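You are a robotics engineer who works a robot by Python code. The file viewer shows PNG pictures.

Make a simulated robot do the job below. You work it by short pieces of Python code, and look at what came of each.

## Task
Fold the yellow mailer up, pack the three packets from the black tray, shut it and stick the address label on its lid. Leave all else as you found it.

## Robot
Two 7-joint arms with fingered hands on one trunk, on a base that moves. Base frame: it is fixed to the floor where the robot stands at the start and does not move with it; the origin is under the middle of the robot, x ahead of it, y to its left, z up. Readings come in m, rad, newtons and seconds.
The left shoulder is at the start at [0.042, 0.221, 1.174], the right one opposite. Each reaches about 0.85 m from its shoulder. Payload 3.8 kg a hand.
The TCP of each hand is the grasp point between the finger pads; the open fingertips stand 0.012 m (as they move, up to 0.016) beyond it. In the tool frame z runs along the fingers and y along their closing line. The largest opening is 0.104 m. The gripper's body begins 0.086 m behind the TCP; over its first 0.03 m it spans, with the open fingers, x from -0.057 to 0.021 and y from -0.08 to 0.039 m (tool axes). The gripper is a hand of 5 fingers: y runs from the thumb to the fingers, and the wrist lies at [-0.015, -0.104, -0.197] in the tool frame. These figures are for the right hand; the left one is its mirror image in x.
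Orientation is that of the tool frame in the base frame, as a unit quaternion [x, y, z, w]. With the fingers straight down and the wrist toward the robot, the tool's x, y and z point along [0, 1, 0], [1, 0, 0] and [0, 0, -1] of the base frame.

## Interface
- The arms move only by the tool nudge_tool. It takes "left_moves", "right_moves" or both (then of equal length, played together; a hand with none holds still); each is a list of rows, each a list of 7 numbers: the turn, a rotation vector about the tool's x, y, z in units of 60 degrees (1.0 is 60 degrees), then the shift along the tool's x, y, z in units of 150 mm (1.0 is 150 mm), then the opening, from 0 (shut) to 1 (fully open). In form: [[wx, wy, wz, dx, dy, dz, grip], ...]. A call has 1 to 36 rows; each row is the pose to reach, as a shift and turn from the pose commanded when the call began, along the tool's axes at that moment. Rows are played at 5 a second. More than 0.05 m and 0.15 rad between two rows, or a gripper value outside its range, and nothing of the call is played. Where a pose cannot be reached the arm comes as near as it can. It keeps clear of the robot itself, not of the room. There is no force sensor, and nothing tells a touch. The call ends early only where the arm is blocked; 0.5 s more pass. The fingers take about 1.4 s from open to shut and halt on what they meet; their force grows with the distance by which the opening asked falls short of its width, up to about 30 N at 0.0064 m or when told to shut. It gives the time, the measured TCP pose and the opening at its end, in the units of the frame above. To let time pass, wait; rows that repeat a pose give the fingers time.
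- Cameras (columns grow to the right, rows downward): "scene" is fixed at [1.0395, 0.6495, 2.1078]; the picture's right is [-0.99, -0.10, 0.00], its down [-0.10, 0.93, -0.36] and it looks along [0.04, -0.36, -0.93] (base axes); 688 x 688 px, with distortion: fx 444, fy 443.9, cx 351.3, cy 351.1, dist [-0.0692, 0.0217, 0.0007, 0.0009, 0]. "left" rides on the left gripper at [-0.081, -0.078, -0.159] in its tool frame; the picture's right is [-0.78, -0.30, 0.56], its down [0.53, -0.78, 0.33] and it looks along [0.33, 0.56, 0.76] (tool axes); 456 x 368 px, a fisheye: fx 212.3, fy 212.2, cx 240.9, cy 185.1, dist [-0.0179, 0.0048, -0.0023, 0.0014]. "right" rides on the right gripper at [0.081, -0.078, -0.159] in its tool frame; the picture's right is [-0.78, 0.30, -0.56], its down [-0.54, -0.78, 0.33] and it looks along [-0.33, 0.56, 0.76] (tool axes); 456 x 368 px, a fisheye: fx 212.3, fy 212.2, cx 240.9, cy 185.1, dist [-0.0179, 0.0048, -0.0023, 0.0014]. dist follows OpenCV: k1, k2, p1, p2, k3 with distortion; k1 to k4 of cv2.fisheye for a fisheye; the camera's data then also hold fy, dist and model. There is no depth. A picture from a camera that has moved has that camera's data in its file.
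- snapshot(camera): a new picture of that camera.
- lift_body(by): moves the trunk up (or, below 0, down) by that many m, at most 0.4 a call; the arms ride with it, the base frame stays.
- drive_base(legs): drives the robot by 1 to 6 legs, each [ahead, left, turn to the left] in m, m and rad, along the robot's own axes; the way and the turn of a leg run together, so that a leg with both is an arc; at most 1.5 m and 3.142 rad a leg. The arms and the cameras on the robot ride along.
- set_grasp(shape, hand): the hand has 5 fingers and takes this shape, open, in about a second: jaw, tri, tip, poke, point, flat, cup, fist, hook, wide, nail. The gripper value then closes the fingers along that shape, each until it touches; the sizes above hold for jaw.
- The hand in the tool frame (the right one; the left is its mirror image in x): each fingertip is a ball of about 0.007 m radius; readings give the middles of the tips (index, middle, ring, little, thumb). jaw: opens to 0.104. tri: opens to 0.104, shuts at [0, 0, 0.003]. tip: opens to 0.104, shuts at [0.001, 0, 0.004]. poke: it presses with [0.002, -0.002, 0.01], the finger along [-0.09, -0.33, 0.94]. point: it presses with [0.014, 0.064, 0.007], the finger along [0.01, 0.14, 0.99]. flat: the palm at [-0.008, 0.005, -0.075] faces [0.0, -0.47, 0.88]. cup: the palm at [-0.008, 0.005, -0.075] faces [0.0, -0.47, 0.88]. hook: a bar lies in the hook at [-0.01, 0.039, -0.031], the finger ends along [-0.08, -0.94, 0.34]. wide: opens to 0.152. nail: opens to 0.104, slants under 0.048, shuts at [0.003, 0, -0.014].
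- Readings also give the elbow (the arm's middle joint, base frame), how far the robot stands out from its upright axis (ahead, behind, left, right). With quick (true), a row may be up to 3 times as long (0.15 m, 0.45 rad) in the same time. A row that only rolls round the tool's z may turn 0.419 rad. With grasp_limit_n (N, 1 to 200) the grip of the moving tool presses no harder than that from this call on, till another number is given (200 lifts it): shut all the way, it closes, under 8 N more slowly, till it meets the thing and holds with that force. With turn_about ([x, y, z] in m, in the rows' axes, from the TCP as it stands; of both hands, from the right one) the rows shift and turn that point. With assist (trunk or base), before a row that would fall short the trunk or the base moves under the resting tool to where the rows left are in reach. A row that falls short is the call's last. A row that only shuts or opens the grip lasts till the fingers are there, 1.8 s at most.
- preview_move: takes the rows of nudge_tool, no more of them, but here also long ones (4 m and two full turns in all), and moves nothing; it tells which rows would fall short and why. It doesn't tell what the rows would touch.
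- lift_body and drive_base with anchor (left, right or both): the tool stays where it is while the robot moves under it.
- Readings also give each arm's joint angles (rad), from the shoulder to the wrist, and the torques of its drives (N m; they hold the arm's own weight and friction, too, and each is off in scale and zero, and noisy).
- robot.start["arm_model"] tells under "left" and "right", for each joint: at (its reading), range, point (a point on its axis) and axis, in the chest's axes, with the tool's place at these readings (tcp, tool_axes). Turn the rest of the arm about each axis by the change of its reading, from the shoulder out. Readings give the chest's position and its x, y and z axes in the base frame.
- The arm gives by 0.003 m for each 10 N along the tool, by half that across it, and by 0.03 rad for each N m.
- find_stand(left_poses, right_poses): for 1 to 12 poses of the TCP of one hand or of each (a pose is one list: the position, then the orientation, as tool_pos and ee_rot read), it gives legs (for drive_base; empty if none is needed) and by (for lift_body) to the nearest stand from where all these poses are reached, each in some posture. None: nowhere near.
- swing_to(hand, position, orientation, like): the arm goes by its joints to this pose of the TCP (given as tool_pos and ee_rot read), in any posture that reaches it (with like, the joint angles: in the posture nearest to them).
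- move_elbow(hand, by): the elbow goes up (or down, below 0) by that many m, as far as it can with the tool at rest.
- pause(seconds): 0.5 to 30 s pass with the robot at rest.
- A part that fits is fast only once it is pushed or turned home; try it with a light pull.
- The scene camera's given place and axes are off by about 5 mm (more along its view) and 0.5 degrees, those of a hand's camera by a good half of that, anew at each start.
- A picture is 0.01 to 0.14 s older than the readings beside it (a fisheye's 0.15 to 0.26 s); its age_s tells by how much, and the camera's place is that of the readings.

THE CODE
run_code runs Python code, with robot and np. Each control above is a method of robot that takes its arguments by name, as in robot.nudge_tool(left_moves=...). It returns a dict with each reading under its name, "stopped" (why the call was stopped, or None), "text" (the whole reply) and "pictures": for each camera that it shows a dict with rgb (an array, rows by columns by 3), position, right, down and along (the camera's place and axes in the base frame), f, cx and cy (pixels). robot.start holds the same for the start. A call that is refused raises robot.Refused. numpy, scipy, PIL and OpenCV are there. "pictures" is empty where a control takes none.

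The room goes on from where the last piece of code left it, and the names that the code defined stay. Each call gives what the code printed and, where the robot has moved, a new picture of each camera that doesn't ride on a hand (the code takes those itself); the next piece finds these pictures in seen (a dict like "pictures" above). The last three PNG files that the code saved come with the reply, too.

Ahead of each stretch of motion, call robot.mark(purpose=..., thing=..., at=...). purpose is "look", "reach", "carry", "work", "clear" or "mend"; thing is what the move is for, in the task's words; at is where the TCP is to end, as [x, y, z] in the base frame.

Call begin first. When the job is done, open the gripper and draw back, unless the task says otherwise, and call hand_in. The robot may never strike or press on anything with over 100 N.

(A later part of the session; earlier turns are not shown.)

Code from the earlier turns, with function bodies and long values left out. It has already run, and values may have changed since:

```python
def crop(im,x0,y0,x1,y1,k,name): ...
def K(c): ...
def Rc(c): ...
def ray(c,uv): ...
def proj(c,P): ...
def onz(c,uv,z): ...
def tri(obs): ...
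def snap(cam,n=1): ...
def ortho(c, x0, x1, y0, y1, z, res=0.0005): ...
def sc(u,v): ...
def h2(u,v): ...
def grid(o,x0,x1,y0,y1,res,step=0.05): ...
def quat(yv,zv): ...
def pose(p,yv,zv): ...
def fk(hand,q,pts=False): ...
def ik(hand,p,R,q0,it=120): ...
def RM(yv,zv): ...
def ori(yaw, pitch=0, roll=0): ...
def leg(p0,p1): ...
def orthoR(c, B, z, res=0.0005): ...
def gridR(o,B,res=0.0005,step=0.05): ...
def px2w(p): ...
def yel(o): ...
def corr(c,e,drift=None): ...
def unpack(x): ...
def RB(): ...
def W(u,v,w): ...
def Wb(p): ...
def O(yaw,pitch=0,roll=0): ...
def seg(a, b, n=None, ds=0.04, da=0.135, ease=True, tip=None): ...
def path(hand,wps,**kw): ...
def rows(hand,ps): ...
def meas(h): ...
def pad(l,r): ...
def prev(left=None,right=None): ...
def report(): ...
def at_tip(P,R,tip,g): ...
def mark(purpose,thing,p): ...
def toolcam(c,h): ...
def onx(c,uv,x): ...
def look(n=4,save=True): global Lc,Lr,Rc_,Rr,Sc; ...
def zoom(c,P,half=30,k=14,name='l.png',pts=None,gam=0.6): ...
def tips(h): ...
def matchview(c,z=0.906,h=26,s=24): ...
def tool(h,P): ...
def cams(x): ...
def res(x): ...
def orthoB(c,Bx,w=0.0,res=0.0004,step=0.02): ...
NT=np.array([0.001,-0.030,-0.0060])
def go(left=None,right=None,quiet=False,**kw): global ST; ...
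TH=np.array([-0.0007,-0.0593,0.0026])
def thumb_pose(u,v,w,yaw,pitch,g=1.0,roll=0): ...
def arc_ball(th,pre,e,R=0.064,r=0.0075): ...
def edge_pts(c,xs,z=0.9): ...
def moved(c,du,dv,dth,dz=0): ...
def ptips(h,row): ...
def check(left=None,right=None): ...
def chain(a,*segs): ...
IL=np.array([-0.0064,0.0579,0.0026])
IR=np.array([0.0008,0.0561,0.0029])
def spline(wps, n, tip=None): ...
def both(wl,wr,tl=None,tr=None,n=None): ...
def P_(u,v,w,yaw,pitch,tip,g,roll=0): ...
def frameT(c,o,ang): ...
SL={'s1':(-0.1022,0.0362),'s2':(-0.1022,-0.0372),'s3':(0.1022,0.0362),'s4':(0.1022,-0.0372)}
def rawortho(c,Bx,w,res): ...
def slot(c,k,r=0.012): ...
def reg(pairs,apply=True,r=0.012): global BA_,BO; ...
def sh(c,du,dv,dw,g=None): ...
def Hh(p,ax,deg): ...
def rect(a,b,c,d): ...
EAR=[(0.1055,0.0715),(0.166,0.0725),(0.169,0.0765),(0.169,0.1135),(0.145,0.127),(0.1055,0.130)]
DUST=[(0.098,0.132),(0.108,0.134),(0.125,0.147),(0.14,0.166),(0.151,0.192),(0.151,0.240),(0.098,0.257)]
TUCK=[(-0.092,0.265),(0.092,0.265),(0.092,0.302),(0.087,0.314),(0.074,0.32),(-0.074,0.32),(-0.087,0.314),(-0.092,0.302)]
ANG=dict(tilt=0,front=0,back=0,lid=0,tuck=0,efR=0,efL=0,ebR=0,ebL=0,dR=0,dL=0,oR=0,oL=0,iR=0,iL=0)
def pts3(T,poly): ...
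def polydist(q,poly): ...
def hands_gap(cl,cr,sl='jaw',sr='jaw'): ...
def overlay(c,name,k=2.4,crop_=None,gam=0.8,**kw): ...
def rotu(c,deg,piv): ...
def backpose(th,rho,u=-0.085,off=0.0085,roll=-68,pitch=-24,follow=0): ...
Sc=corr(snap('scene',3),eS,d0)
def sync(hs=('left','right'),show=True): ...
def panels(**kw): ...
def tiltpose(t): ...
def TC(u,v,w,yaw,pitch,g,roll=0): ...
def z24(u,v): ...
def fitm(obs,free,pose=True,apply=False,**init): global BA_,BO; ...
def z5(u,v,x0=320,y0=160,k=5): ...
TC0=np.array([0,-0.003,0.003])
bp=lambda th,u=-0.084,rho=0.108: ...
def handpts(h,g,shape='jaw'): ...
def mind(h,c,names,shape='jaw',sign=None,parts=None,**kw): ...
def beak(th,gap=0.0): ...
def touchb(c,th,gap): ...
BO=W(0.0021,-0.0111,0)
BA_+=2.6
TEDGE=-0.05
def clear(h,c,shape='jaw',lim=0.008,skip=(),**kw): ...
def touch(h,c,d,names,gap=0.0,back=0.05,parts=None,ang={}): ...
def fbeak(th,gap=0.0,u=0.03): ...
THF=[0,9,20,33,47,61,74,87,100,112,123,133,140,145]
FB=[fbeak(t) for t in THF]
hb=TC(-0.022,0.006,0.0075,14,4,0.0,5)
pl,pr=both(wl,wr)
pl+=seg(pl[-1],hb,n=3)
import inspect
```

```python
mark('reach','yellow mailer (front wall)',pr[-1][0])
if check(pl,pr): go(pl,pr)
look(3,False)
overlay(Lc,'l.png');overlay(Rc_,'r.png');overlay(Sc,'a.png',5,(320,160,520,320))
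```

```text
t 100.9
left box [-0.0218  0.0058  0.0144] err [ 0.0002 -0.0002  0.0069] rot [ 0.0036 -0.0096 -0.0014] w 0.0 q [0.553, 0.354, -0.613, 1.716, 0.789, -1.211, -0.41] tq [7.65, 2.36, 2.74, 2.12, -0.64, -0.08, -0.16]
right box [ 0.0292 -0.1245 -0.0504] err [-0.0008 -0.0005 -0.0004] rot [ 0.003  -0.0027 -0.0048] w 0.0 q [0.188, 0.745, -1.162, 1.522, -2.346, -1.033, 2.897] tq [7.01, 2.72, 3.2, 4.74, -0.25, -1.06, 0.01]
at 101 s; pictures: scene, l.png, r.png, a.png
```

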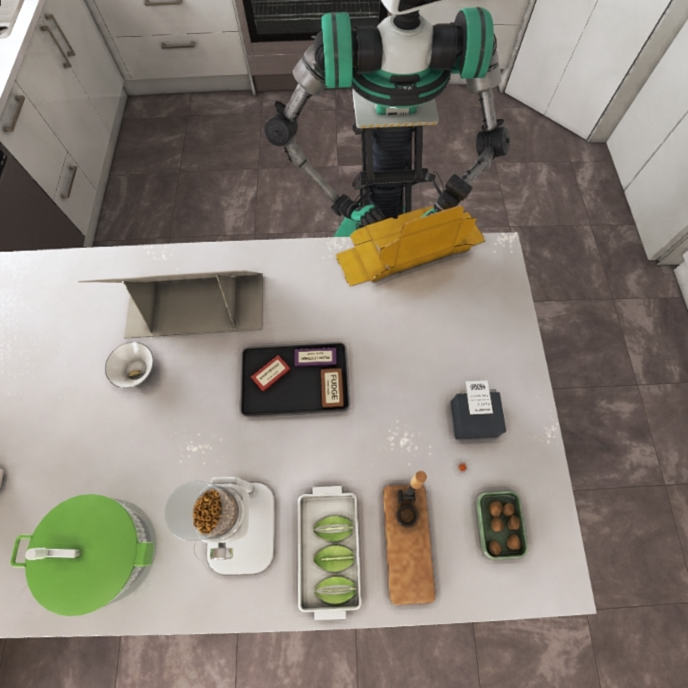

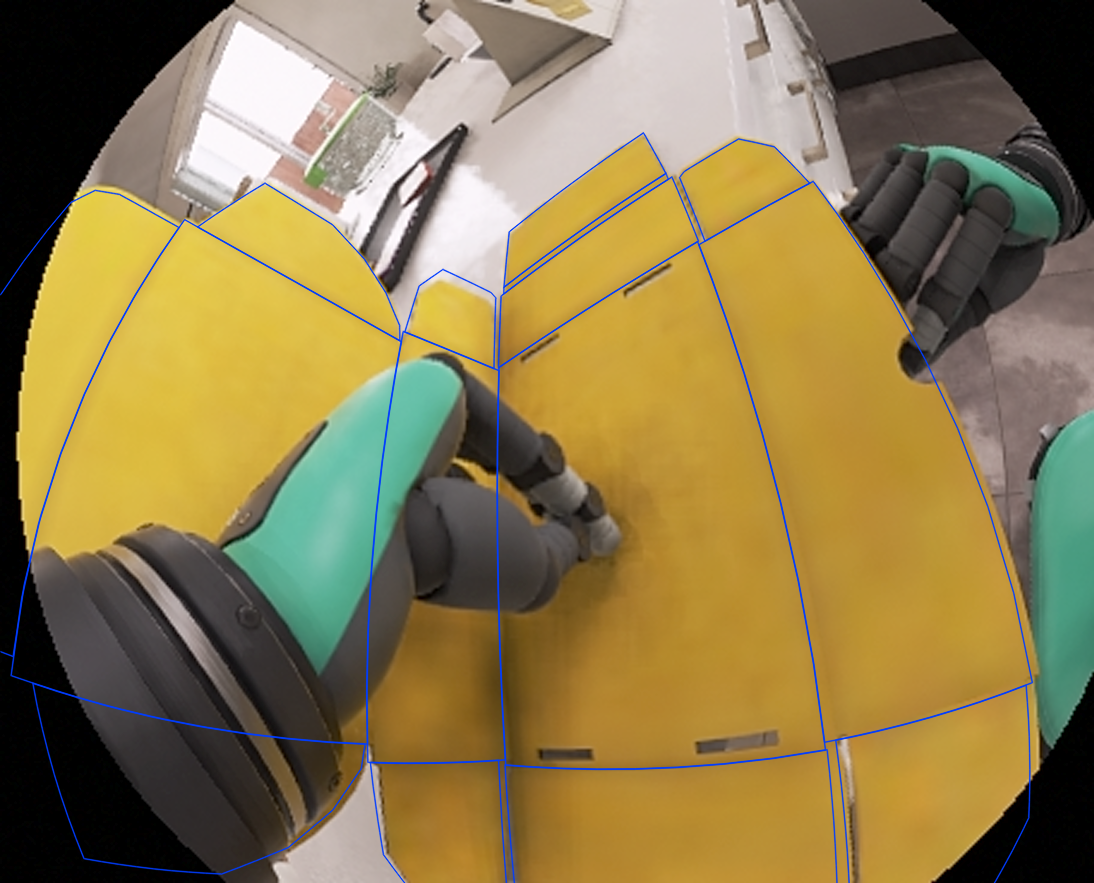

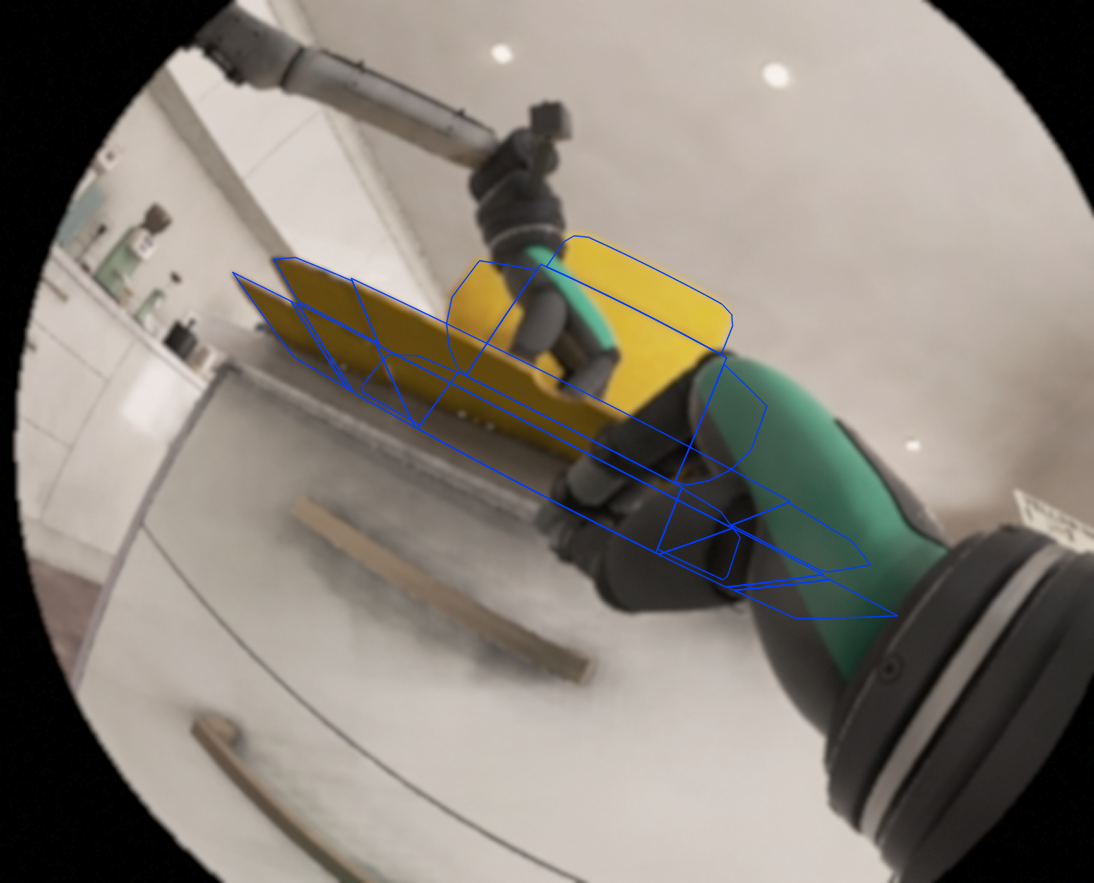

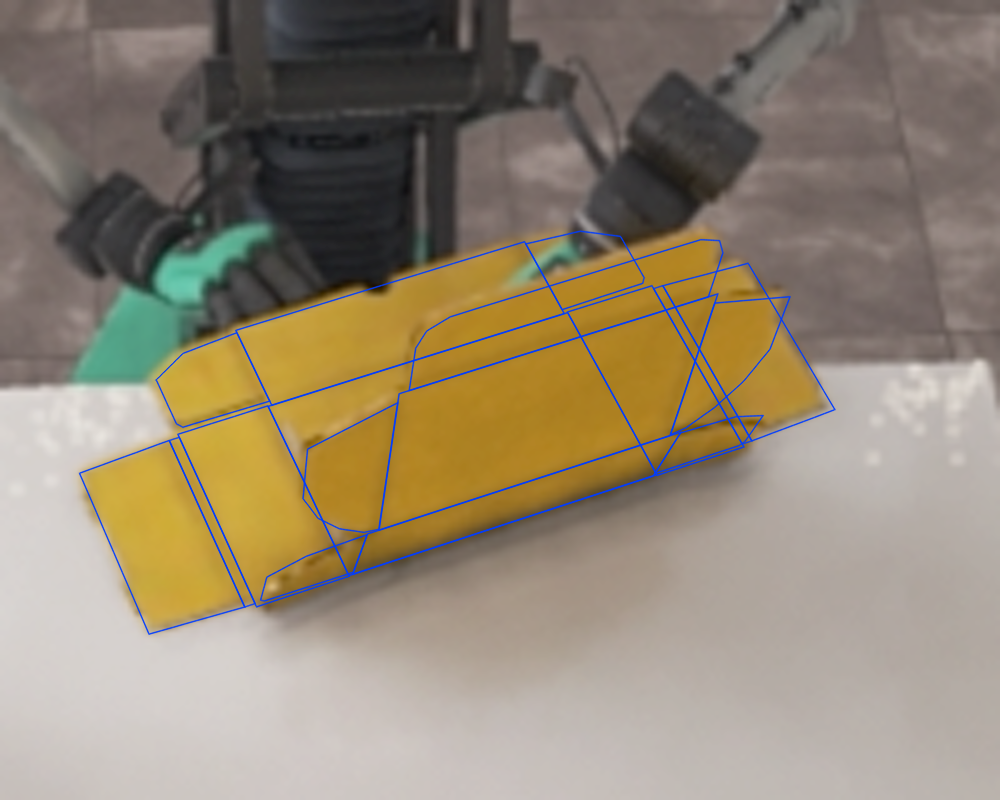

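```python
p1=FB[:11]
mark('work','yellow mailer (fold front wall)',FB[-1][0])
if check(None,p1): go(None,p1)
look(3,False)
overlay(Lc,'l.png',front=123);overlay(Rc_,'r.png',front=123);overlay(Sc,'a.png',5,(320,160,520,320),front=123)
```

```text
t 103.5
left box [-0.0188  0.0071  0.0158] err [0.0032 0.0011 0.0083] rot [ 0.0093 -0.0105  0.0023] w 0.0 q [0.555, 0.354, -0.611, 1.714, 0.785, -1.206, -0.41] tq [5.81, 2.23, 1.25, 2.31, 0.15, -1.11, -0.05]
right box [ 0.0291 -0.0576  0.0527] err [-0.0009 -0.0009  0.0017] rot [-0.0003 -0.0006  0.0074] w 0.0 q [0.693, 0.998, -1.213, 2.178, -0.136, -0.552, 1.182] tq [10.97, 3.45, 6.87, 3.63, -0.68, 0.1, -0.15]
at 104 s; pictures: scene, l.png, r.png, a.png
```

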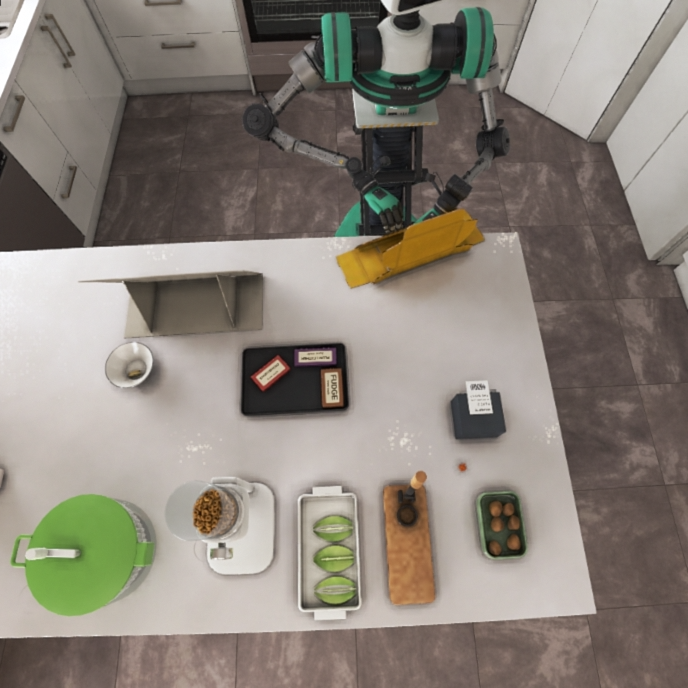

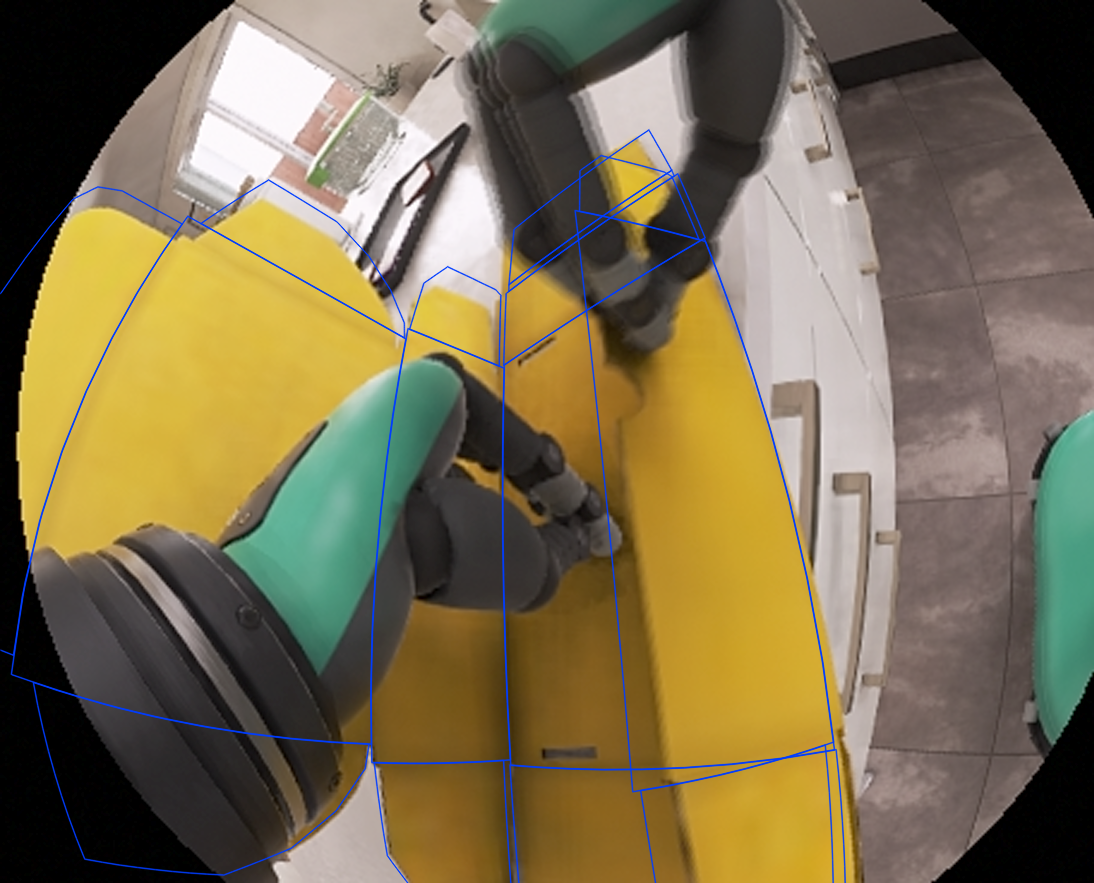

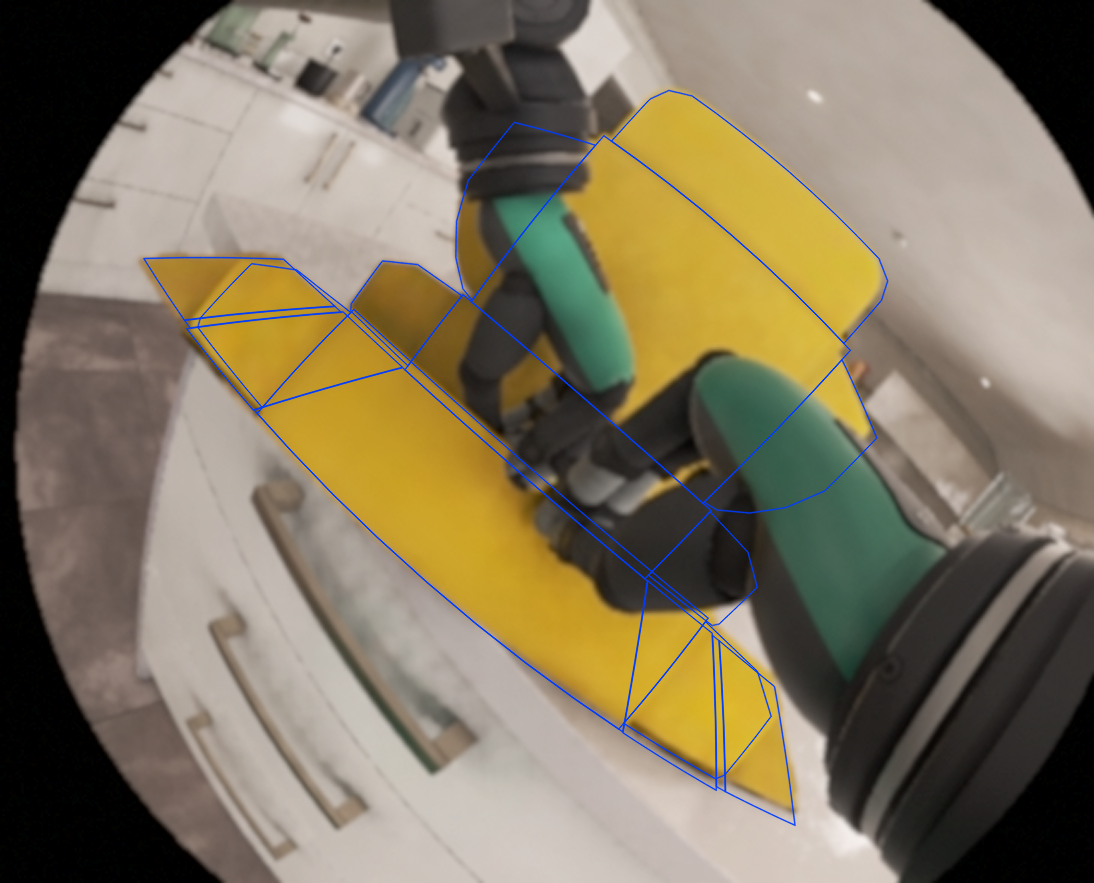

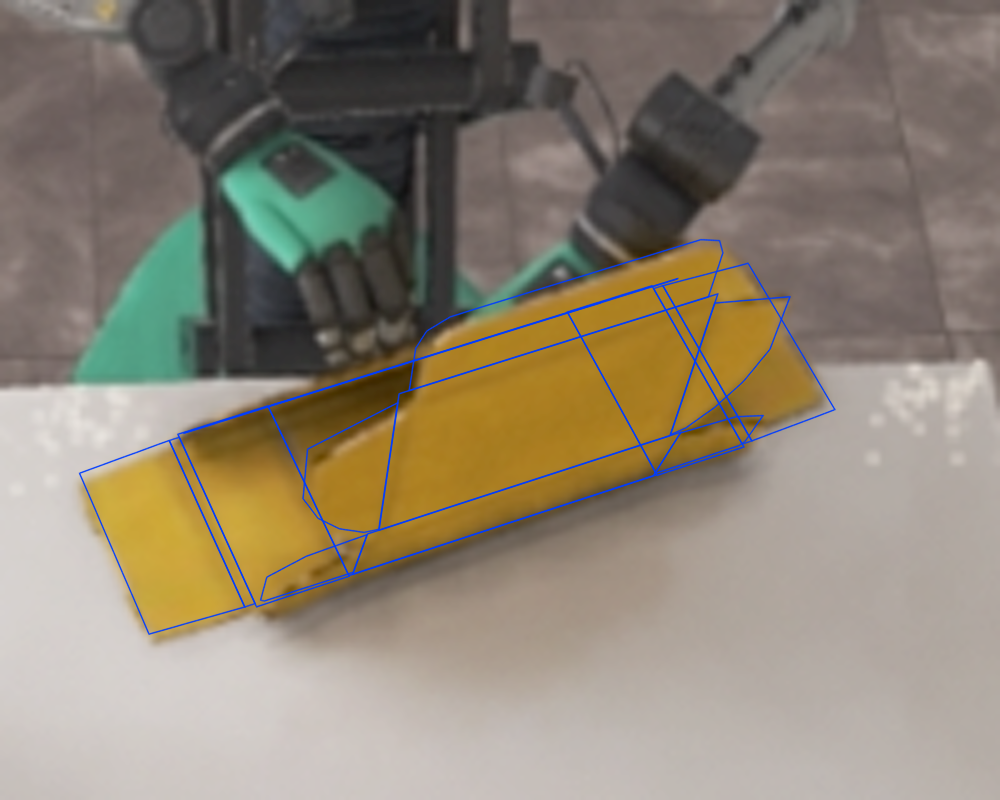

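```python
look(4,True)
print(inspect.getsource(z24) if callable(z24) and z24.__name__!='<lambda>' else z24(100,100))
print(EAR,DUST,TUCK)
print(tips('left')-0, Wb(tips('left')), Wb(tips('right')))
```

```text
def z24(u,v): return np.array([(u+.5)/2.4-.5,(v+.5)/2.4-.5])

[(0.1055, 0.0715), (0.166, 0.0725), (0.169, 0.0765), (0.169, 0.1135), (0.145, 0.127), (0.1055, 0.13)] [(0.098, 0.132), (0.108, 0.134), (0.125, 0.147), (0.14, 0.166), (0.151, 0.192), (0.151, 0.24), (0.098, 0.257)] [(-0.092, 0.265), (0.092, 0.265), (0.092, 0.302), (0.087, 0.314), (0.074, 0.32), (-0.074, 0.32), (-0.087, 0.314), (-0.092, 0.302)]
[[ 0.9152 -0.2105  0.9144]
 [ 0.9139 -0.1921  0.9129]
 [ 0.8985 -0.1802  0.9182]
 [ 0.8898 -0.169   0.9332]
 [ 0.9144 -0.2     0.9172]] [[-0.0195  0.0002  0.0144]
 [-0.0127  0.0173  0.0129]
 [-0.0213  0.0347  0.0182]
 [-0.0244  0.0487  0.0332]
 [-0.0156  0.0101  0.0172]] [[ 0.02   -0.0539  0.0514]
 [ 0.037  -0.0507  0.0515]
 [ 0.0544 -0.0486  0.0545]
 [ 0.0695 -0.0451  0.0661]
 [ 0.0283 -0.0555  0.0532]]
at 106 s; pictures: l.png, r.png, a.png
```

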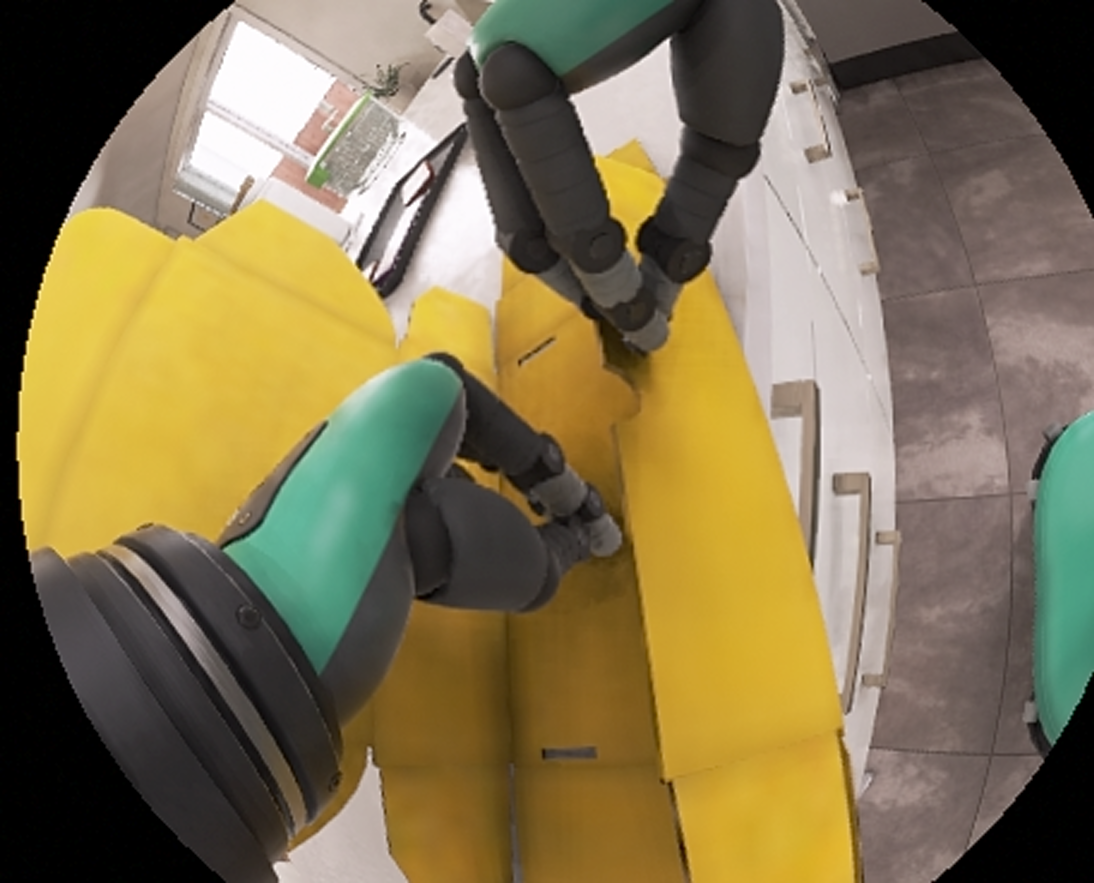

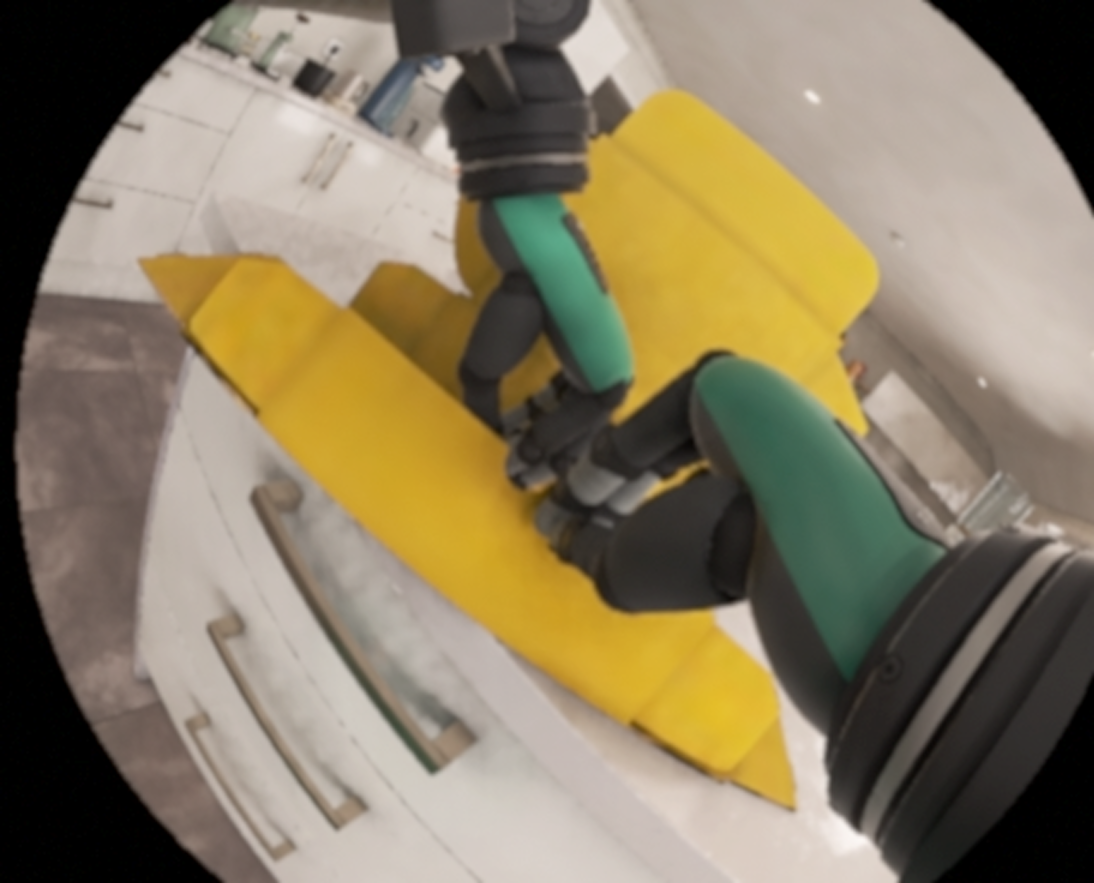

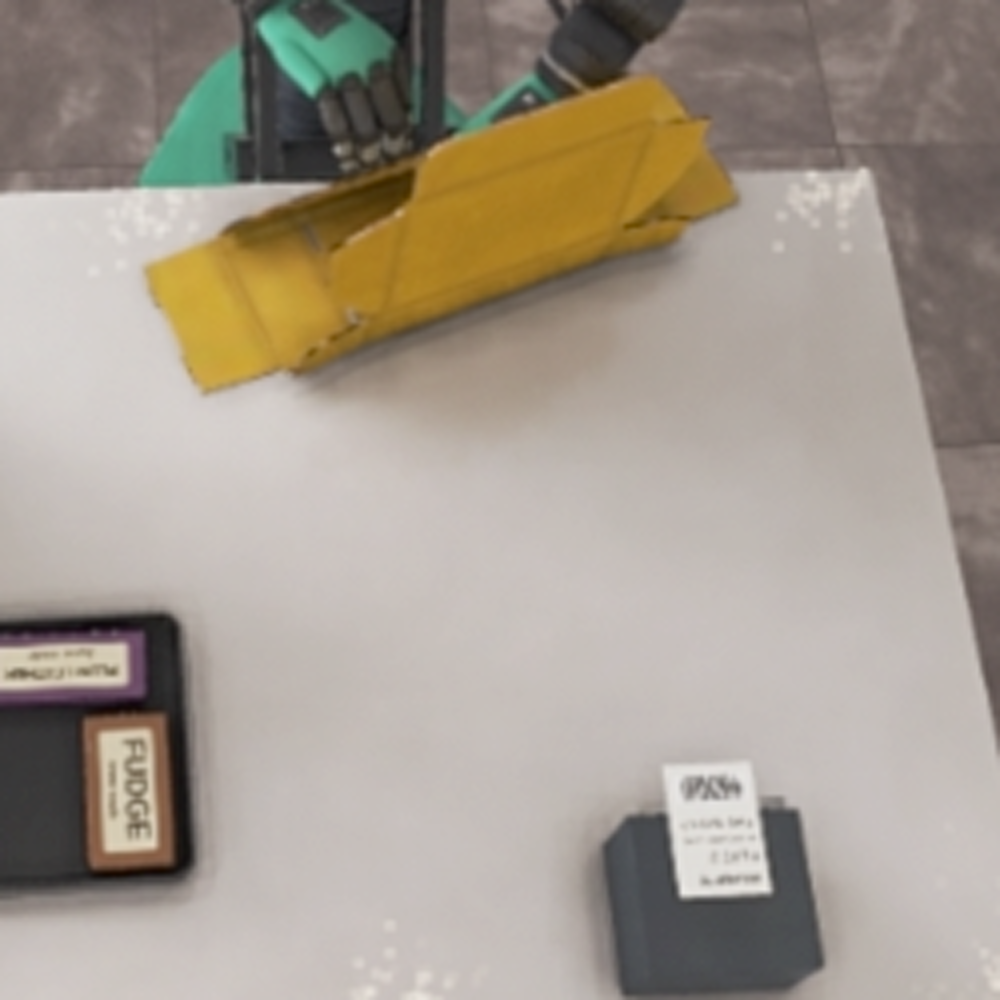

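```python
def z4(u,v): return np.array([300+(u+.5)/4-.5,190+(v+.5)/4-.5])
obs=[(Lc,'base',SL['s3'],z24(536,351)),(Lc,'base',SL['s1'],z24(569,752)),(Lc,'front',(-.1055,-.133),z24(663,780)),(Lc,'front',(-.1055,-.069),z24(841,732)),
(Rc_,'iL',(-.241,-.064),z24(139,259)),(Rc_,'iL',(-.241,.063),z24(280,258)),(Rc_,'iR',(.241,-.064),z24(795,808)),(Rc_,'front',(-.1055,-.133),z24(348,308)),(Rc_,'front',(.1055,-.133),z24(712,614)),
(Sc,'iR',(.241,.063),z4(202,392)),(Sc,'iR',(.241,-.064),z4(145,270)),(Sc,'iL',(-.241,.063),z4(739,203)),
(Lc,'lid',(.098,.265),z24(181,238)),(Rc_,'lid',(-.098,.265),z24(607,137)),(Rc_,'lid',(.098,.265),z24(843,335))]
print(TEDGE)
r=fitm(obs,['front','tilt','lid'],front=118)
```

```text
-0.05
du,dv mm, turn [1.5 0.9 1.9] {'front': np.float64(115.1), 'tilt': np.float64(0.5), 'lid': np.float64(5.5)} res [0.8 1.2 1.5 1.9 1.9 1.8 2.  1.4 3.7 1.  0.7 1.5 1.7 1.5 3.9]
at 106 s; pictures: none, as the robot has not moved
```

```python
r=fitm(obs,['front','lid'],apply=True,front=116)
hm=[*meas('left'),0.0];rm=[*meas('right'),0.0]
print(clear('right',rm,front=r['front']),Wb(rm[0]),Wb(hm[0]))
for t in (125,135,143,148,152):
    c=fbeak(t);print(t,Wb(c[0]),clear('left',hm,front=t,skip=('base','table')),hands_gap(hm,c),clear('right',c,front=t))
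```

```text
du,dv mm, turn [1.5 1.1 2. ] {'front': np.float64(114.4), 'lid': np.float64(6.6)} res [0.5 0.9 1.5 1.9 1.9 2.1 1.8 1.6 3.8 1.2 0.6 1.4 1.  2.  4.4]
['index-front(out) 3', 'middle-front(out) -3', 'ring-front(out) -5', 'thumb-front(out) 4'] [ 0.0255 -0.0596  0.0527] [-0.0201  0.0067  0.0158]
125 [ 0.03   -0.0547  0.0505] [] index-middle 28 ['index-front(out) 7', 'middle-front(out) 1', 'ring-front(out) 0', 'thumb-front(out) 7']
135 [ 0.03   -0.0451  0.0465] [] index-middle 20 ['index-front(out) 5', 'middle-front(out) 0', 'ring-front(out) 0', 'thumb-front(out) 5']
143 [ 0.03   -0.0383  0.0423] ['index-front(in) 8'] index-middle 15 ['index-front(out) 4', 'middle-front(out) 0', 'ring-front(out) 0', 'thumb-front(out) 4']
148 [ 0.03   -0.0346  0.0393] ['index-front(in) 5', 'thumb-front(in) 6'] index-middle 14 ['index-front(out) 4', 'middle-front(out) 0', 'ring-front(out) 1', 'thumb-front(out) 4']
152 [ 0.03   -0.0318  0.0365] ['index-front(in) 3', 'thumb-front(in) 5'] index-middle 13 ['index-front(out) 3', 'middle-front(out) 0', 'ring-front(out) 1', 'thumb-front(out) 3']
at 106 s; pictures: none, as the robot has not moved
```

```python
p2=[fbeak(t,u=0.027) for t in (130,140,148,153,156)]
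if check(None,p2): go(None,p2)
look(1,False);look(3,False)
overlay(Lc,'l.png',front=145,lid=6.5);overlay(Rc_,'r.png',front=145,lid=6.5)
```

```text
t 109.6
left box [-0.0224  0.0066  0.0141] err [0.0009 0.0009 0.0066] rot [ 0.0133 -0.01    0.0025] w 0.0 q [0.553, 0.354, -0.611, 1.71, 0.784, -1.204, -0.412] tq [6.04, 0.78, 0.73, 3.19, 0.79, -1.1, 0.1]
right box [ 0.0248 -0.0327  0.043 ] err [-0.0022 -0.0035  0.0095] rot [0.0093 0.0062 0.005 ] w 0.0 q [0.977, 0.902, -1.375, 2.046, 0.319, -0.632, 0.923] tq [10.32, 1.67, 5.75, -1.1, -0.95, -0.12, -0.2]
at 110 s; pictures: scene, l.png, r.png
```

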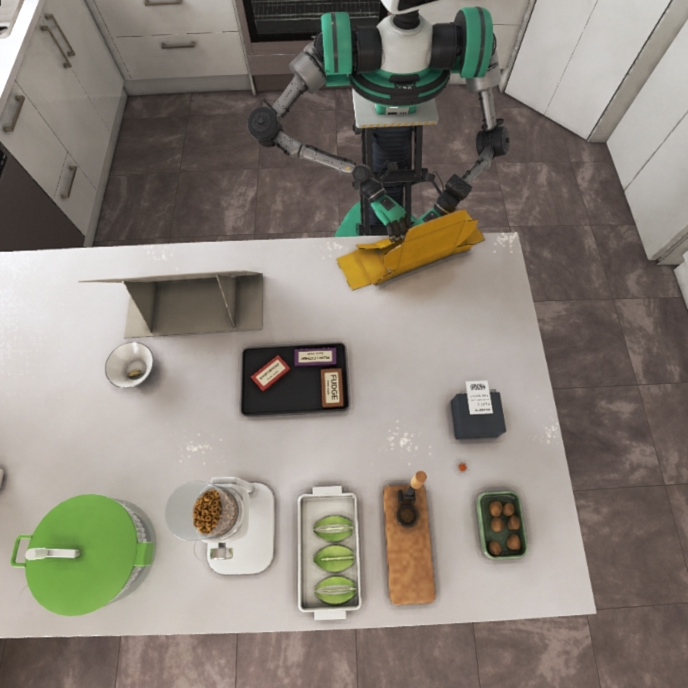

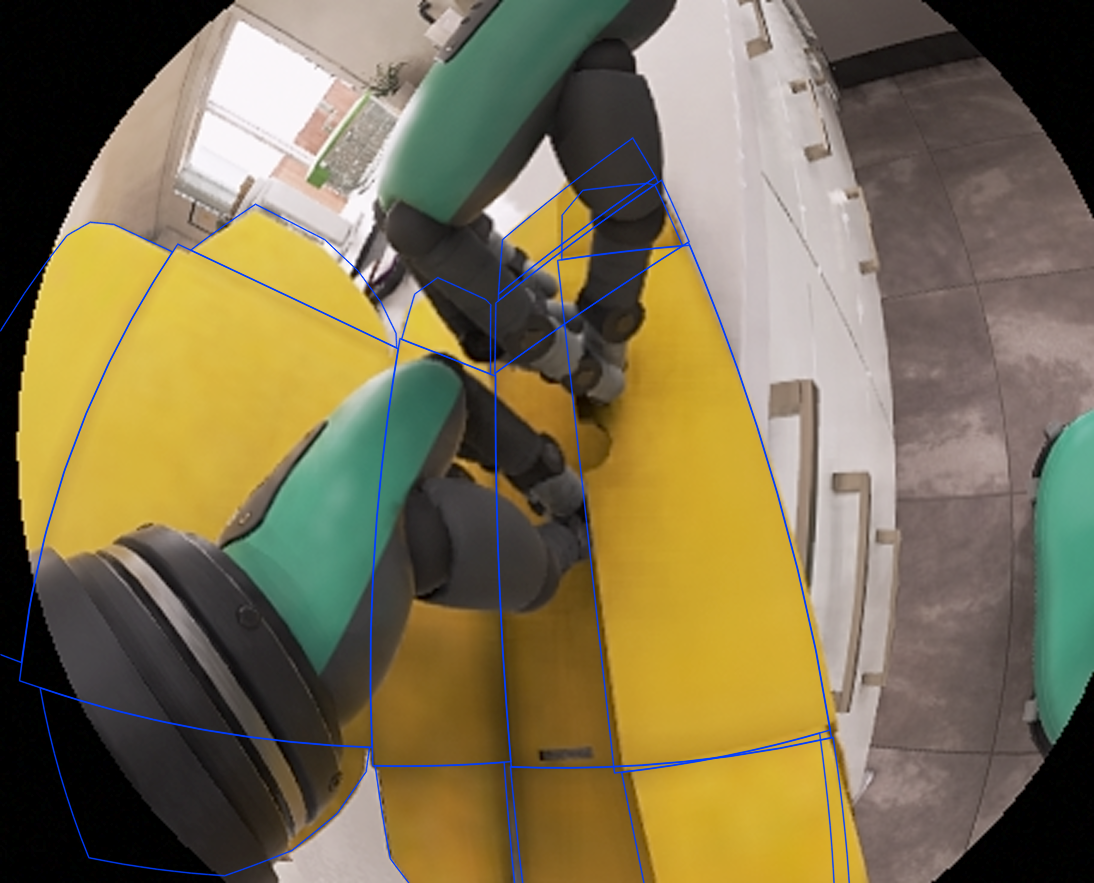

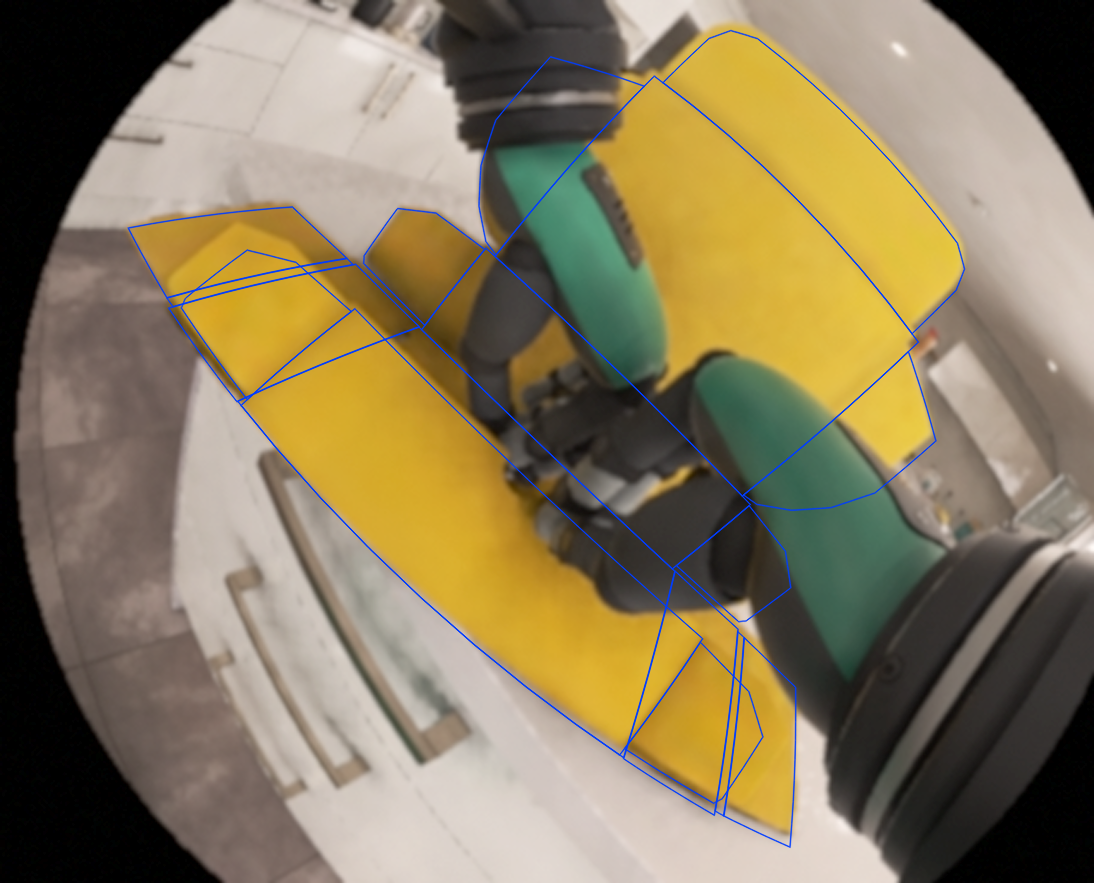

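```python
ANG.update(lid=6.5)
def contact(h,c,k,**ang):
    nm,P,r=handpts(h,c[2]);Q=Wb(c[0]+P@c[1].T);T,poly=panels(**ang)[k];q=(Q-T[:3,3])@T[:3,:3];d=polydist(q,poly)-r-0.0008;j=d.argmin();return d[j],nm[j],Q[j],q[j]
def sweep(h,path,k,a0=0,show=True,sub=3,skip=(),other=None,**ang):
    # angle to which the hand's path pushes panel k (no spring-back), with clearances
    a=a0;prev=path[0];out=[]
    for i,c in enumerate(path):
        for cc in seg(prev,c,sub,ease=False):
            while a<179:
                d,n,Q,q=contact(h,cc,k,**{**ang,k:a})
                if d>-0.0005: break
                a+=1
        prev=c;out.append(a)
        if show: print(i,Wb(c[0]),k,a,'%s %.0f'%(n,d*1000),'at',Q,clear(h,c,lim=0.005,skip=(k,)+tuple(skip),**{**ang,k:a}),'' if other is None else (hands_gap(other,c) if h=='right' else hands_gap(c,other)))
    return out
hm=[*meas('left'),0.0]
EFR=[TC(0.158,-0.100,0.021,100,36,0),TC(0.158,-0.070,0.020,108,36,0),TC(0.152,-0.042,0.020,126,35,0),TC(0.128,-0.022,0.020,150,34,0),TC(0.095,-0.018,0.020,168,33,0),TC(0.068,-0.028,0.020,178,33,0)]
pe=[EFR[0]]+spline(EFR,None)
sweep('right',pe,'efR',front=84,other=hm);
```

```text
0 [ 0.158 -0.1    0.021] efR 0 middle 7 at [ 0.1677 -0.0896  0.0476] [] index-index 166
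1 [ 0.1584 -0.0832  0.0203] efR 10 middle -0 at [ 0.1674 -0.0721  0.047 ] [] index-index 158
2 [ 0.1573 -0.0634  0.02  ] efR 29 middle -0 at [ 0.1648 -0.0513  0.0466] [] index-index 150
3 [ 0.1558 -0.0512  0.02  ] efR 40 middle -0 at [ 0.1617 -0.038   0.0465] [] index-index 145
4 [ 0.1525 -0.0427  0.02  ] efR 48 middle -0 at [ 0.1566 -0.0287  0.0465] [] index-middle 140
5 [ 0.1467 -0.0361  0.02  ] efR 57 middle -0 at [ 0.1492 -0.0216  0.0521] [] index-middle 131
6 [ 0.14 -0.03  0.02] efR 66 middle -0 at [ 0.1403 -0.0153  0.0464] [] middle-middle 122
7 [ 0.1322 -0.0244  0.02  ] efR 75 middle -0 at [ 0.1303 -0.01    0.0349] [] middle-middle 111
8 [ 0.1225 -0.0199  0.02  ] efR 86 index -0 at [ 0.1166 -0.0237  0.0188] [] middle-middle 98
9 [ 0.1096 -0.018   0.02  ] efR 101 index -0 at [ 0.1043 -0.0225  0.0188] [] middle-middle 83
10 [ 0.095 -0.018  0.02 ] efR 117 index -0 at [ 0.0902 -0.0231  0.0187] [] middle-middle 67
11 [ 0.0765 -0.024   0.02  ] efR 138 index 0 at [ 0.0724 -0.0297  0.0187] [] middle-middle 51
12 [ 0.068 -0.028  0.02 ] efR 147 index 0 at [ 0.0642 -0.0339  0.0187] [] index-middle 44
at 110 s; pictures: none, as the robot has not moved
```

```python
hold=[fbeak(159,u=0.027)]*6
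e0=TC(0.156,-0.112,0.021,96,45,0)
wps=[hold[-1],fbeak(135,u=0.03),TC(0.04,-0.085,0.050,106,36,0),TC(0.075,-0.118,0.040,102,42,0),e0]
back=spline(wps,None)
for c in back: print(Wb(c[0]),clear('right',c,front=72),clear('right',c,front=85,lim=0.02))
if check(None,hold+back):
    mark('work','yellow mailer (press front crease)',hold[-1][0]);go(None,hold)
    mark('reach','yellow mailer (right front ear)',e0[0]);go(None,back)
look(1,False);look(3,False)
overlay(Lc,'l.png',front=78);overlay(Rc_,'r.png',front=78);overlay(Sc,'a.png',5,(320,160,520,320),front=78)
```

```text
[ 0.0288 -0.0388  0.0435] [] ['thumb-front(in) -0']
[ 0.0331 -0.0655  0.0491] ['thumb-front(in) -7'] ['index-front(in) -3', 'little-front(in) 6', 'middle-front(in) 6', 'ring-front(in) 10', 'thumb-front(out) -9']
[ 0.0465 -0.0934  0.049 ] ['index-front(out) -2', 'little-front(out) -4', 'middle-front(in) -8', 'ring-front(in) -7', 'thumb-front(out) 2'] ['index-front(out) 10', 'little-front(out) 9', 'middle-front(out) -1', 'ring-front(out) -0', 'thumb-front(out) 13', 'little-efR(out) 15']
[ 0.0732 -0.117   0.0405] [] []
[ 0.1076 -0.1251  0.0318] [] []
[ 0.1427 -0.1177  0.0239] [] ['thumb-table 12']
[ 0.156 -0.112  0.021] [] ['thumb-table 9']
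t 113.8
left box [-0.0224  0.0065  0.0141] err [0.0009 0.0007 0.0066] rot [ 0.0105 -0.0095  0.0006] w 0.0 q [0.553, 0.354, -0.611, 1.712, 0.785, -1.206, -0.412] tq [6.42, 1.12, 1.24, 3.12, 0.62, -1.03, 0.06]
right box [ 0.025  -0.0313  0.0415] err [-0.002  -0.0039  0.0103] rot [0.0149 0.0022 0.002 ] w 0.0 q [0.974, 0.897, -1.374, 2.039, 0.311, -0.63, 0.923] tq [8.71, 1.58, 3.58, -0.61, -0.35, -0.48, -0.15]
t 115.7
left box [-0.0221  0.0068  0.014 ] err [0.0012 0.001  0.0065] rot [ 0.0106 -0.0094 -0.0021] w 0.0 q [0.553, 0.354, -0.613, 1.716, 0.785, -1.206, -0.412] tq [7.24, 1.35, 2.15, 1.64, -0.3, -0.36, -0.13]
right box [ 0.1561 -0.1113  0.021 ] err [0.0001 0.0007 0.    ] rot [-0.005  -0.0006  0.0037] w 0.0 q [0.086, 1.248, -0.806, 2.11, -1.257, -0.482, 2.215] tq [7.06, 6.67, 5.64, 4.43, -0.32, -0.78, -0.07]
at 116 s; pictures: scene, l.png, r.png, a.png
```

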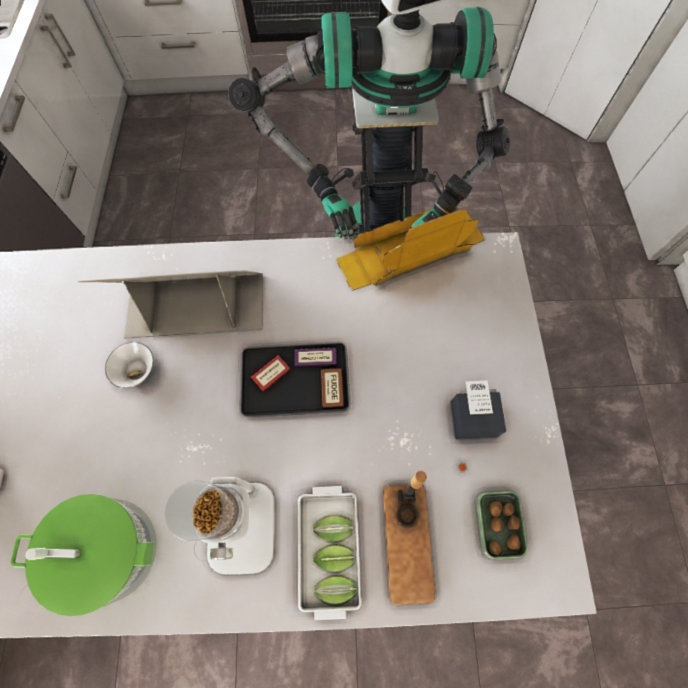

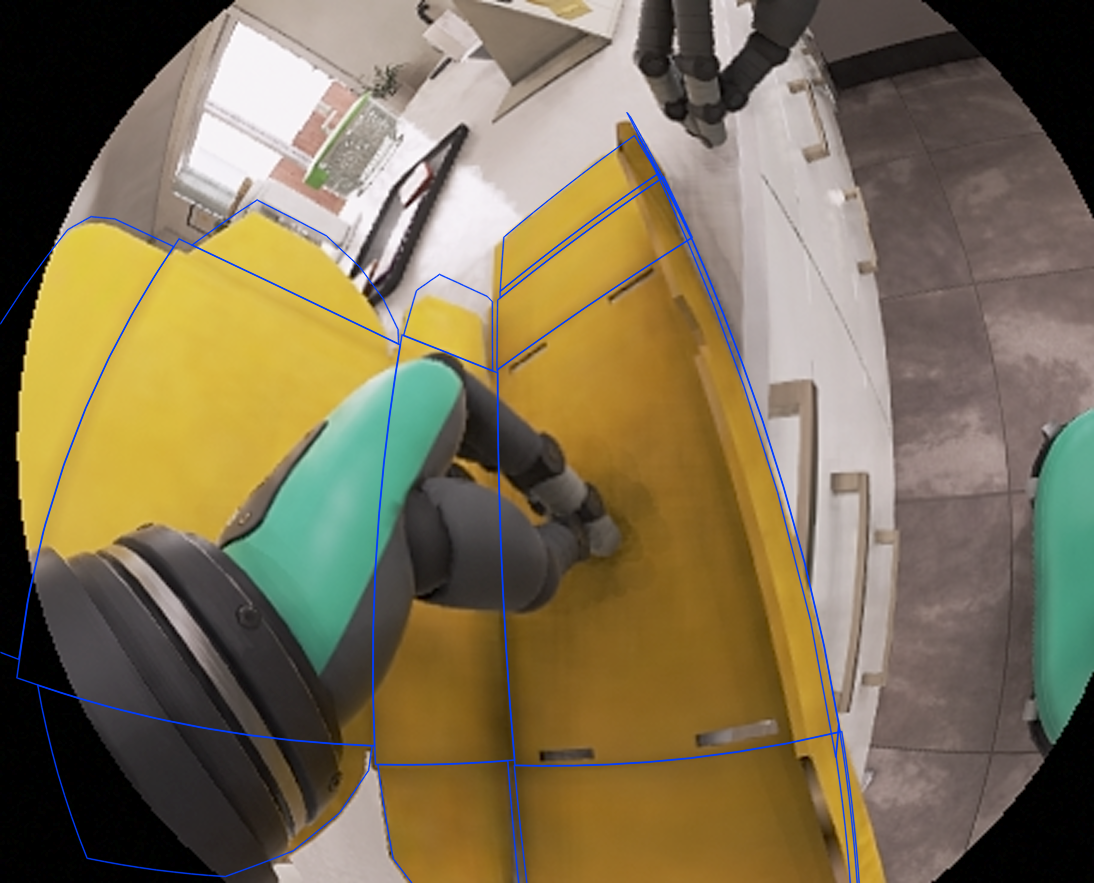

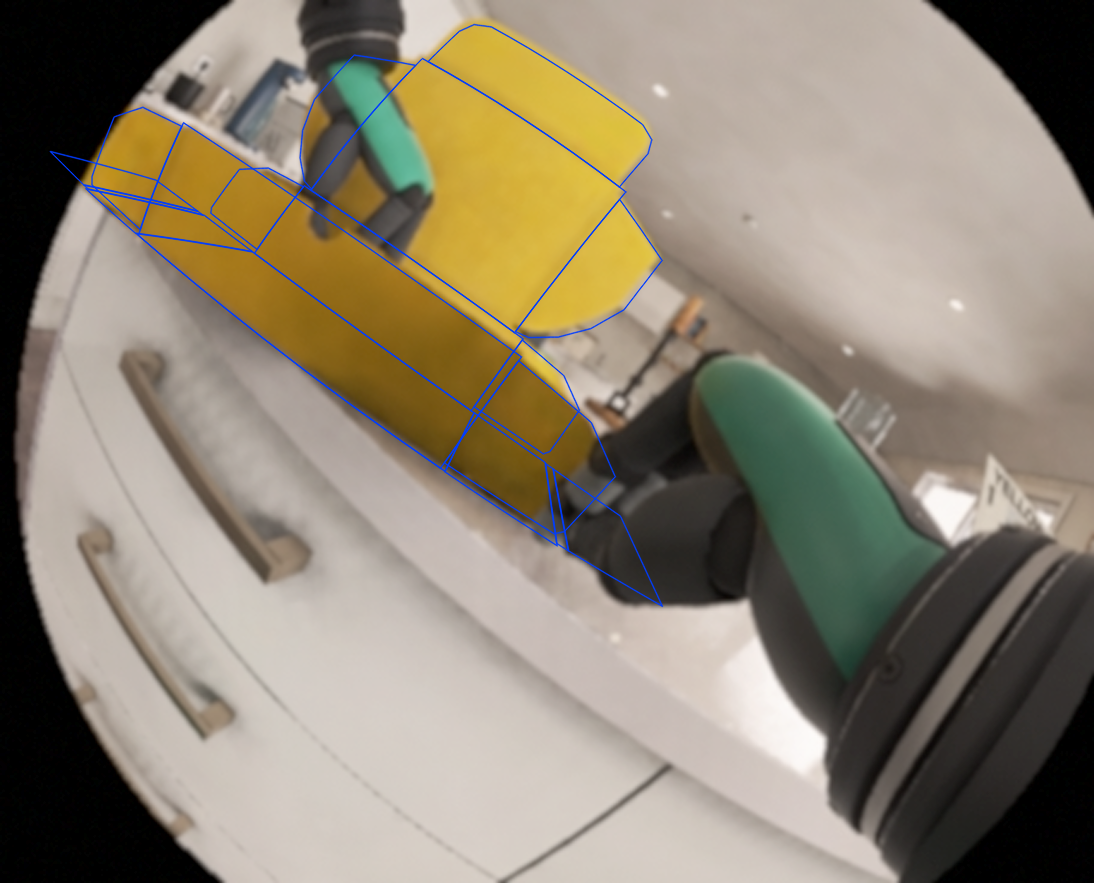

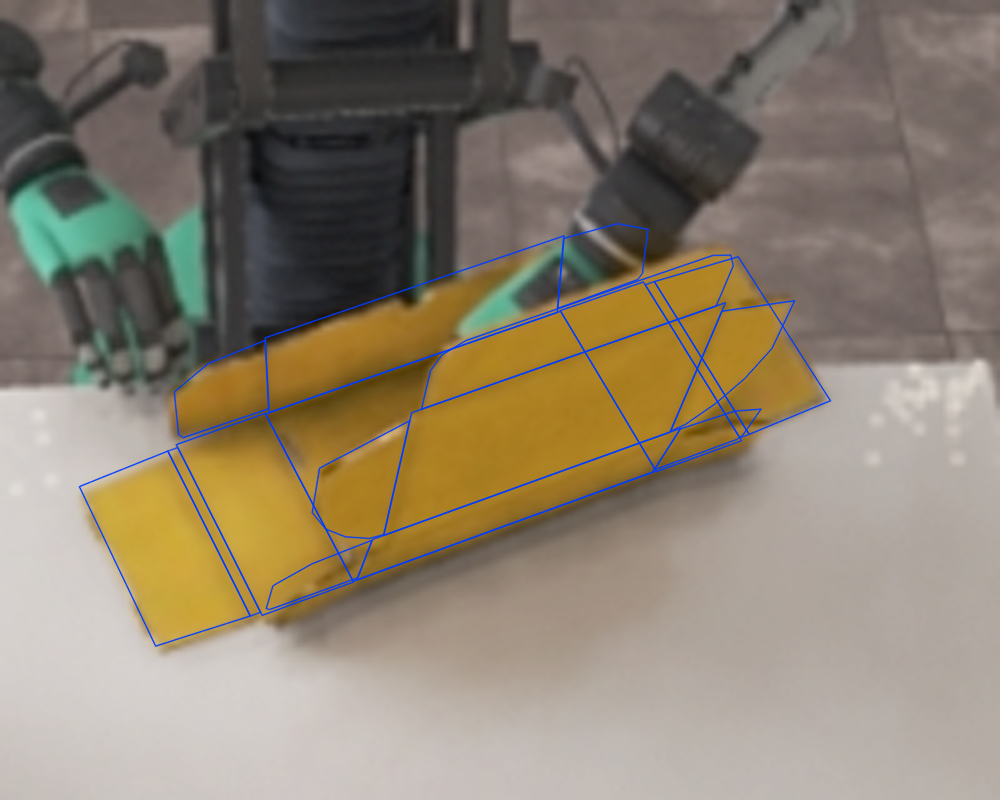

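```python
look(5,True)
```

```text
at 119 s; pictures: l.png, r.png, a.png
```

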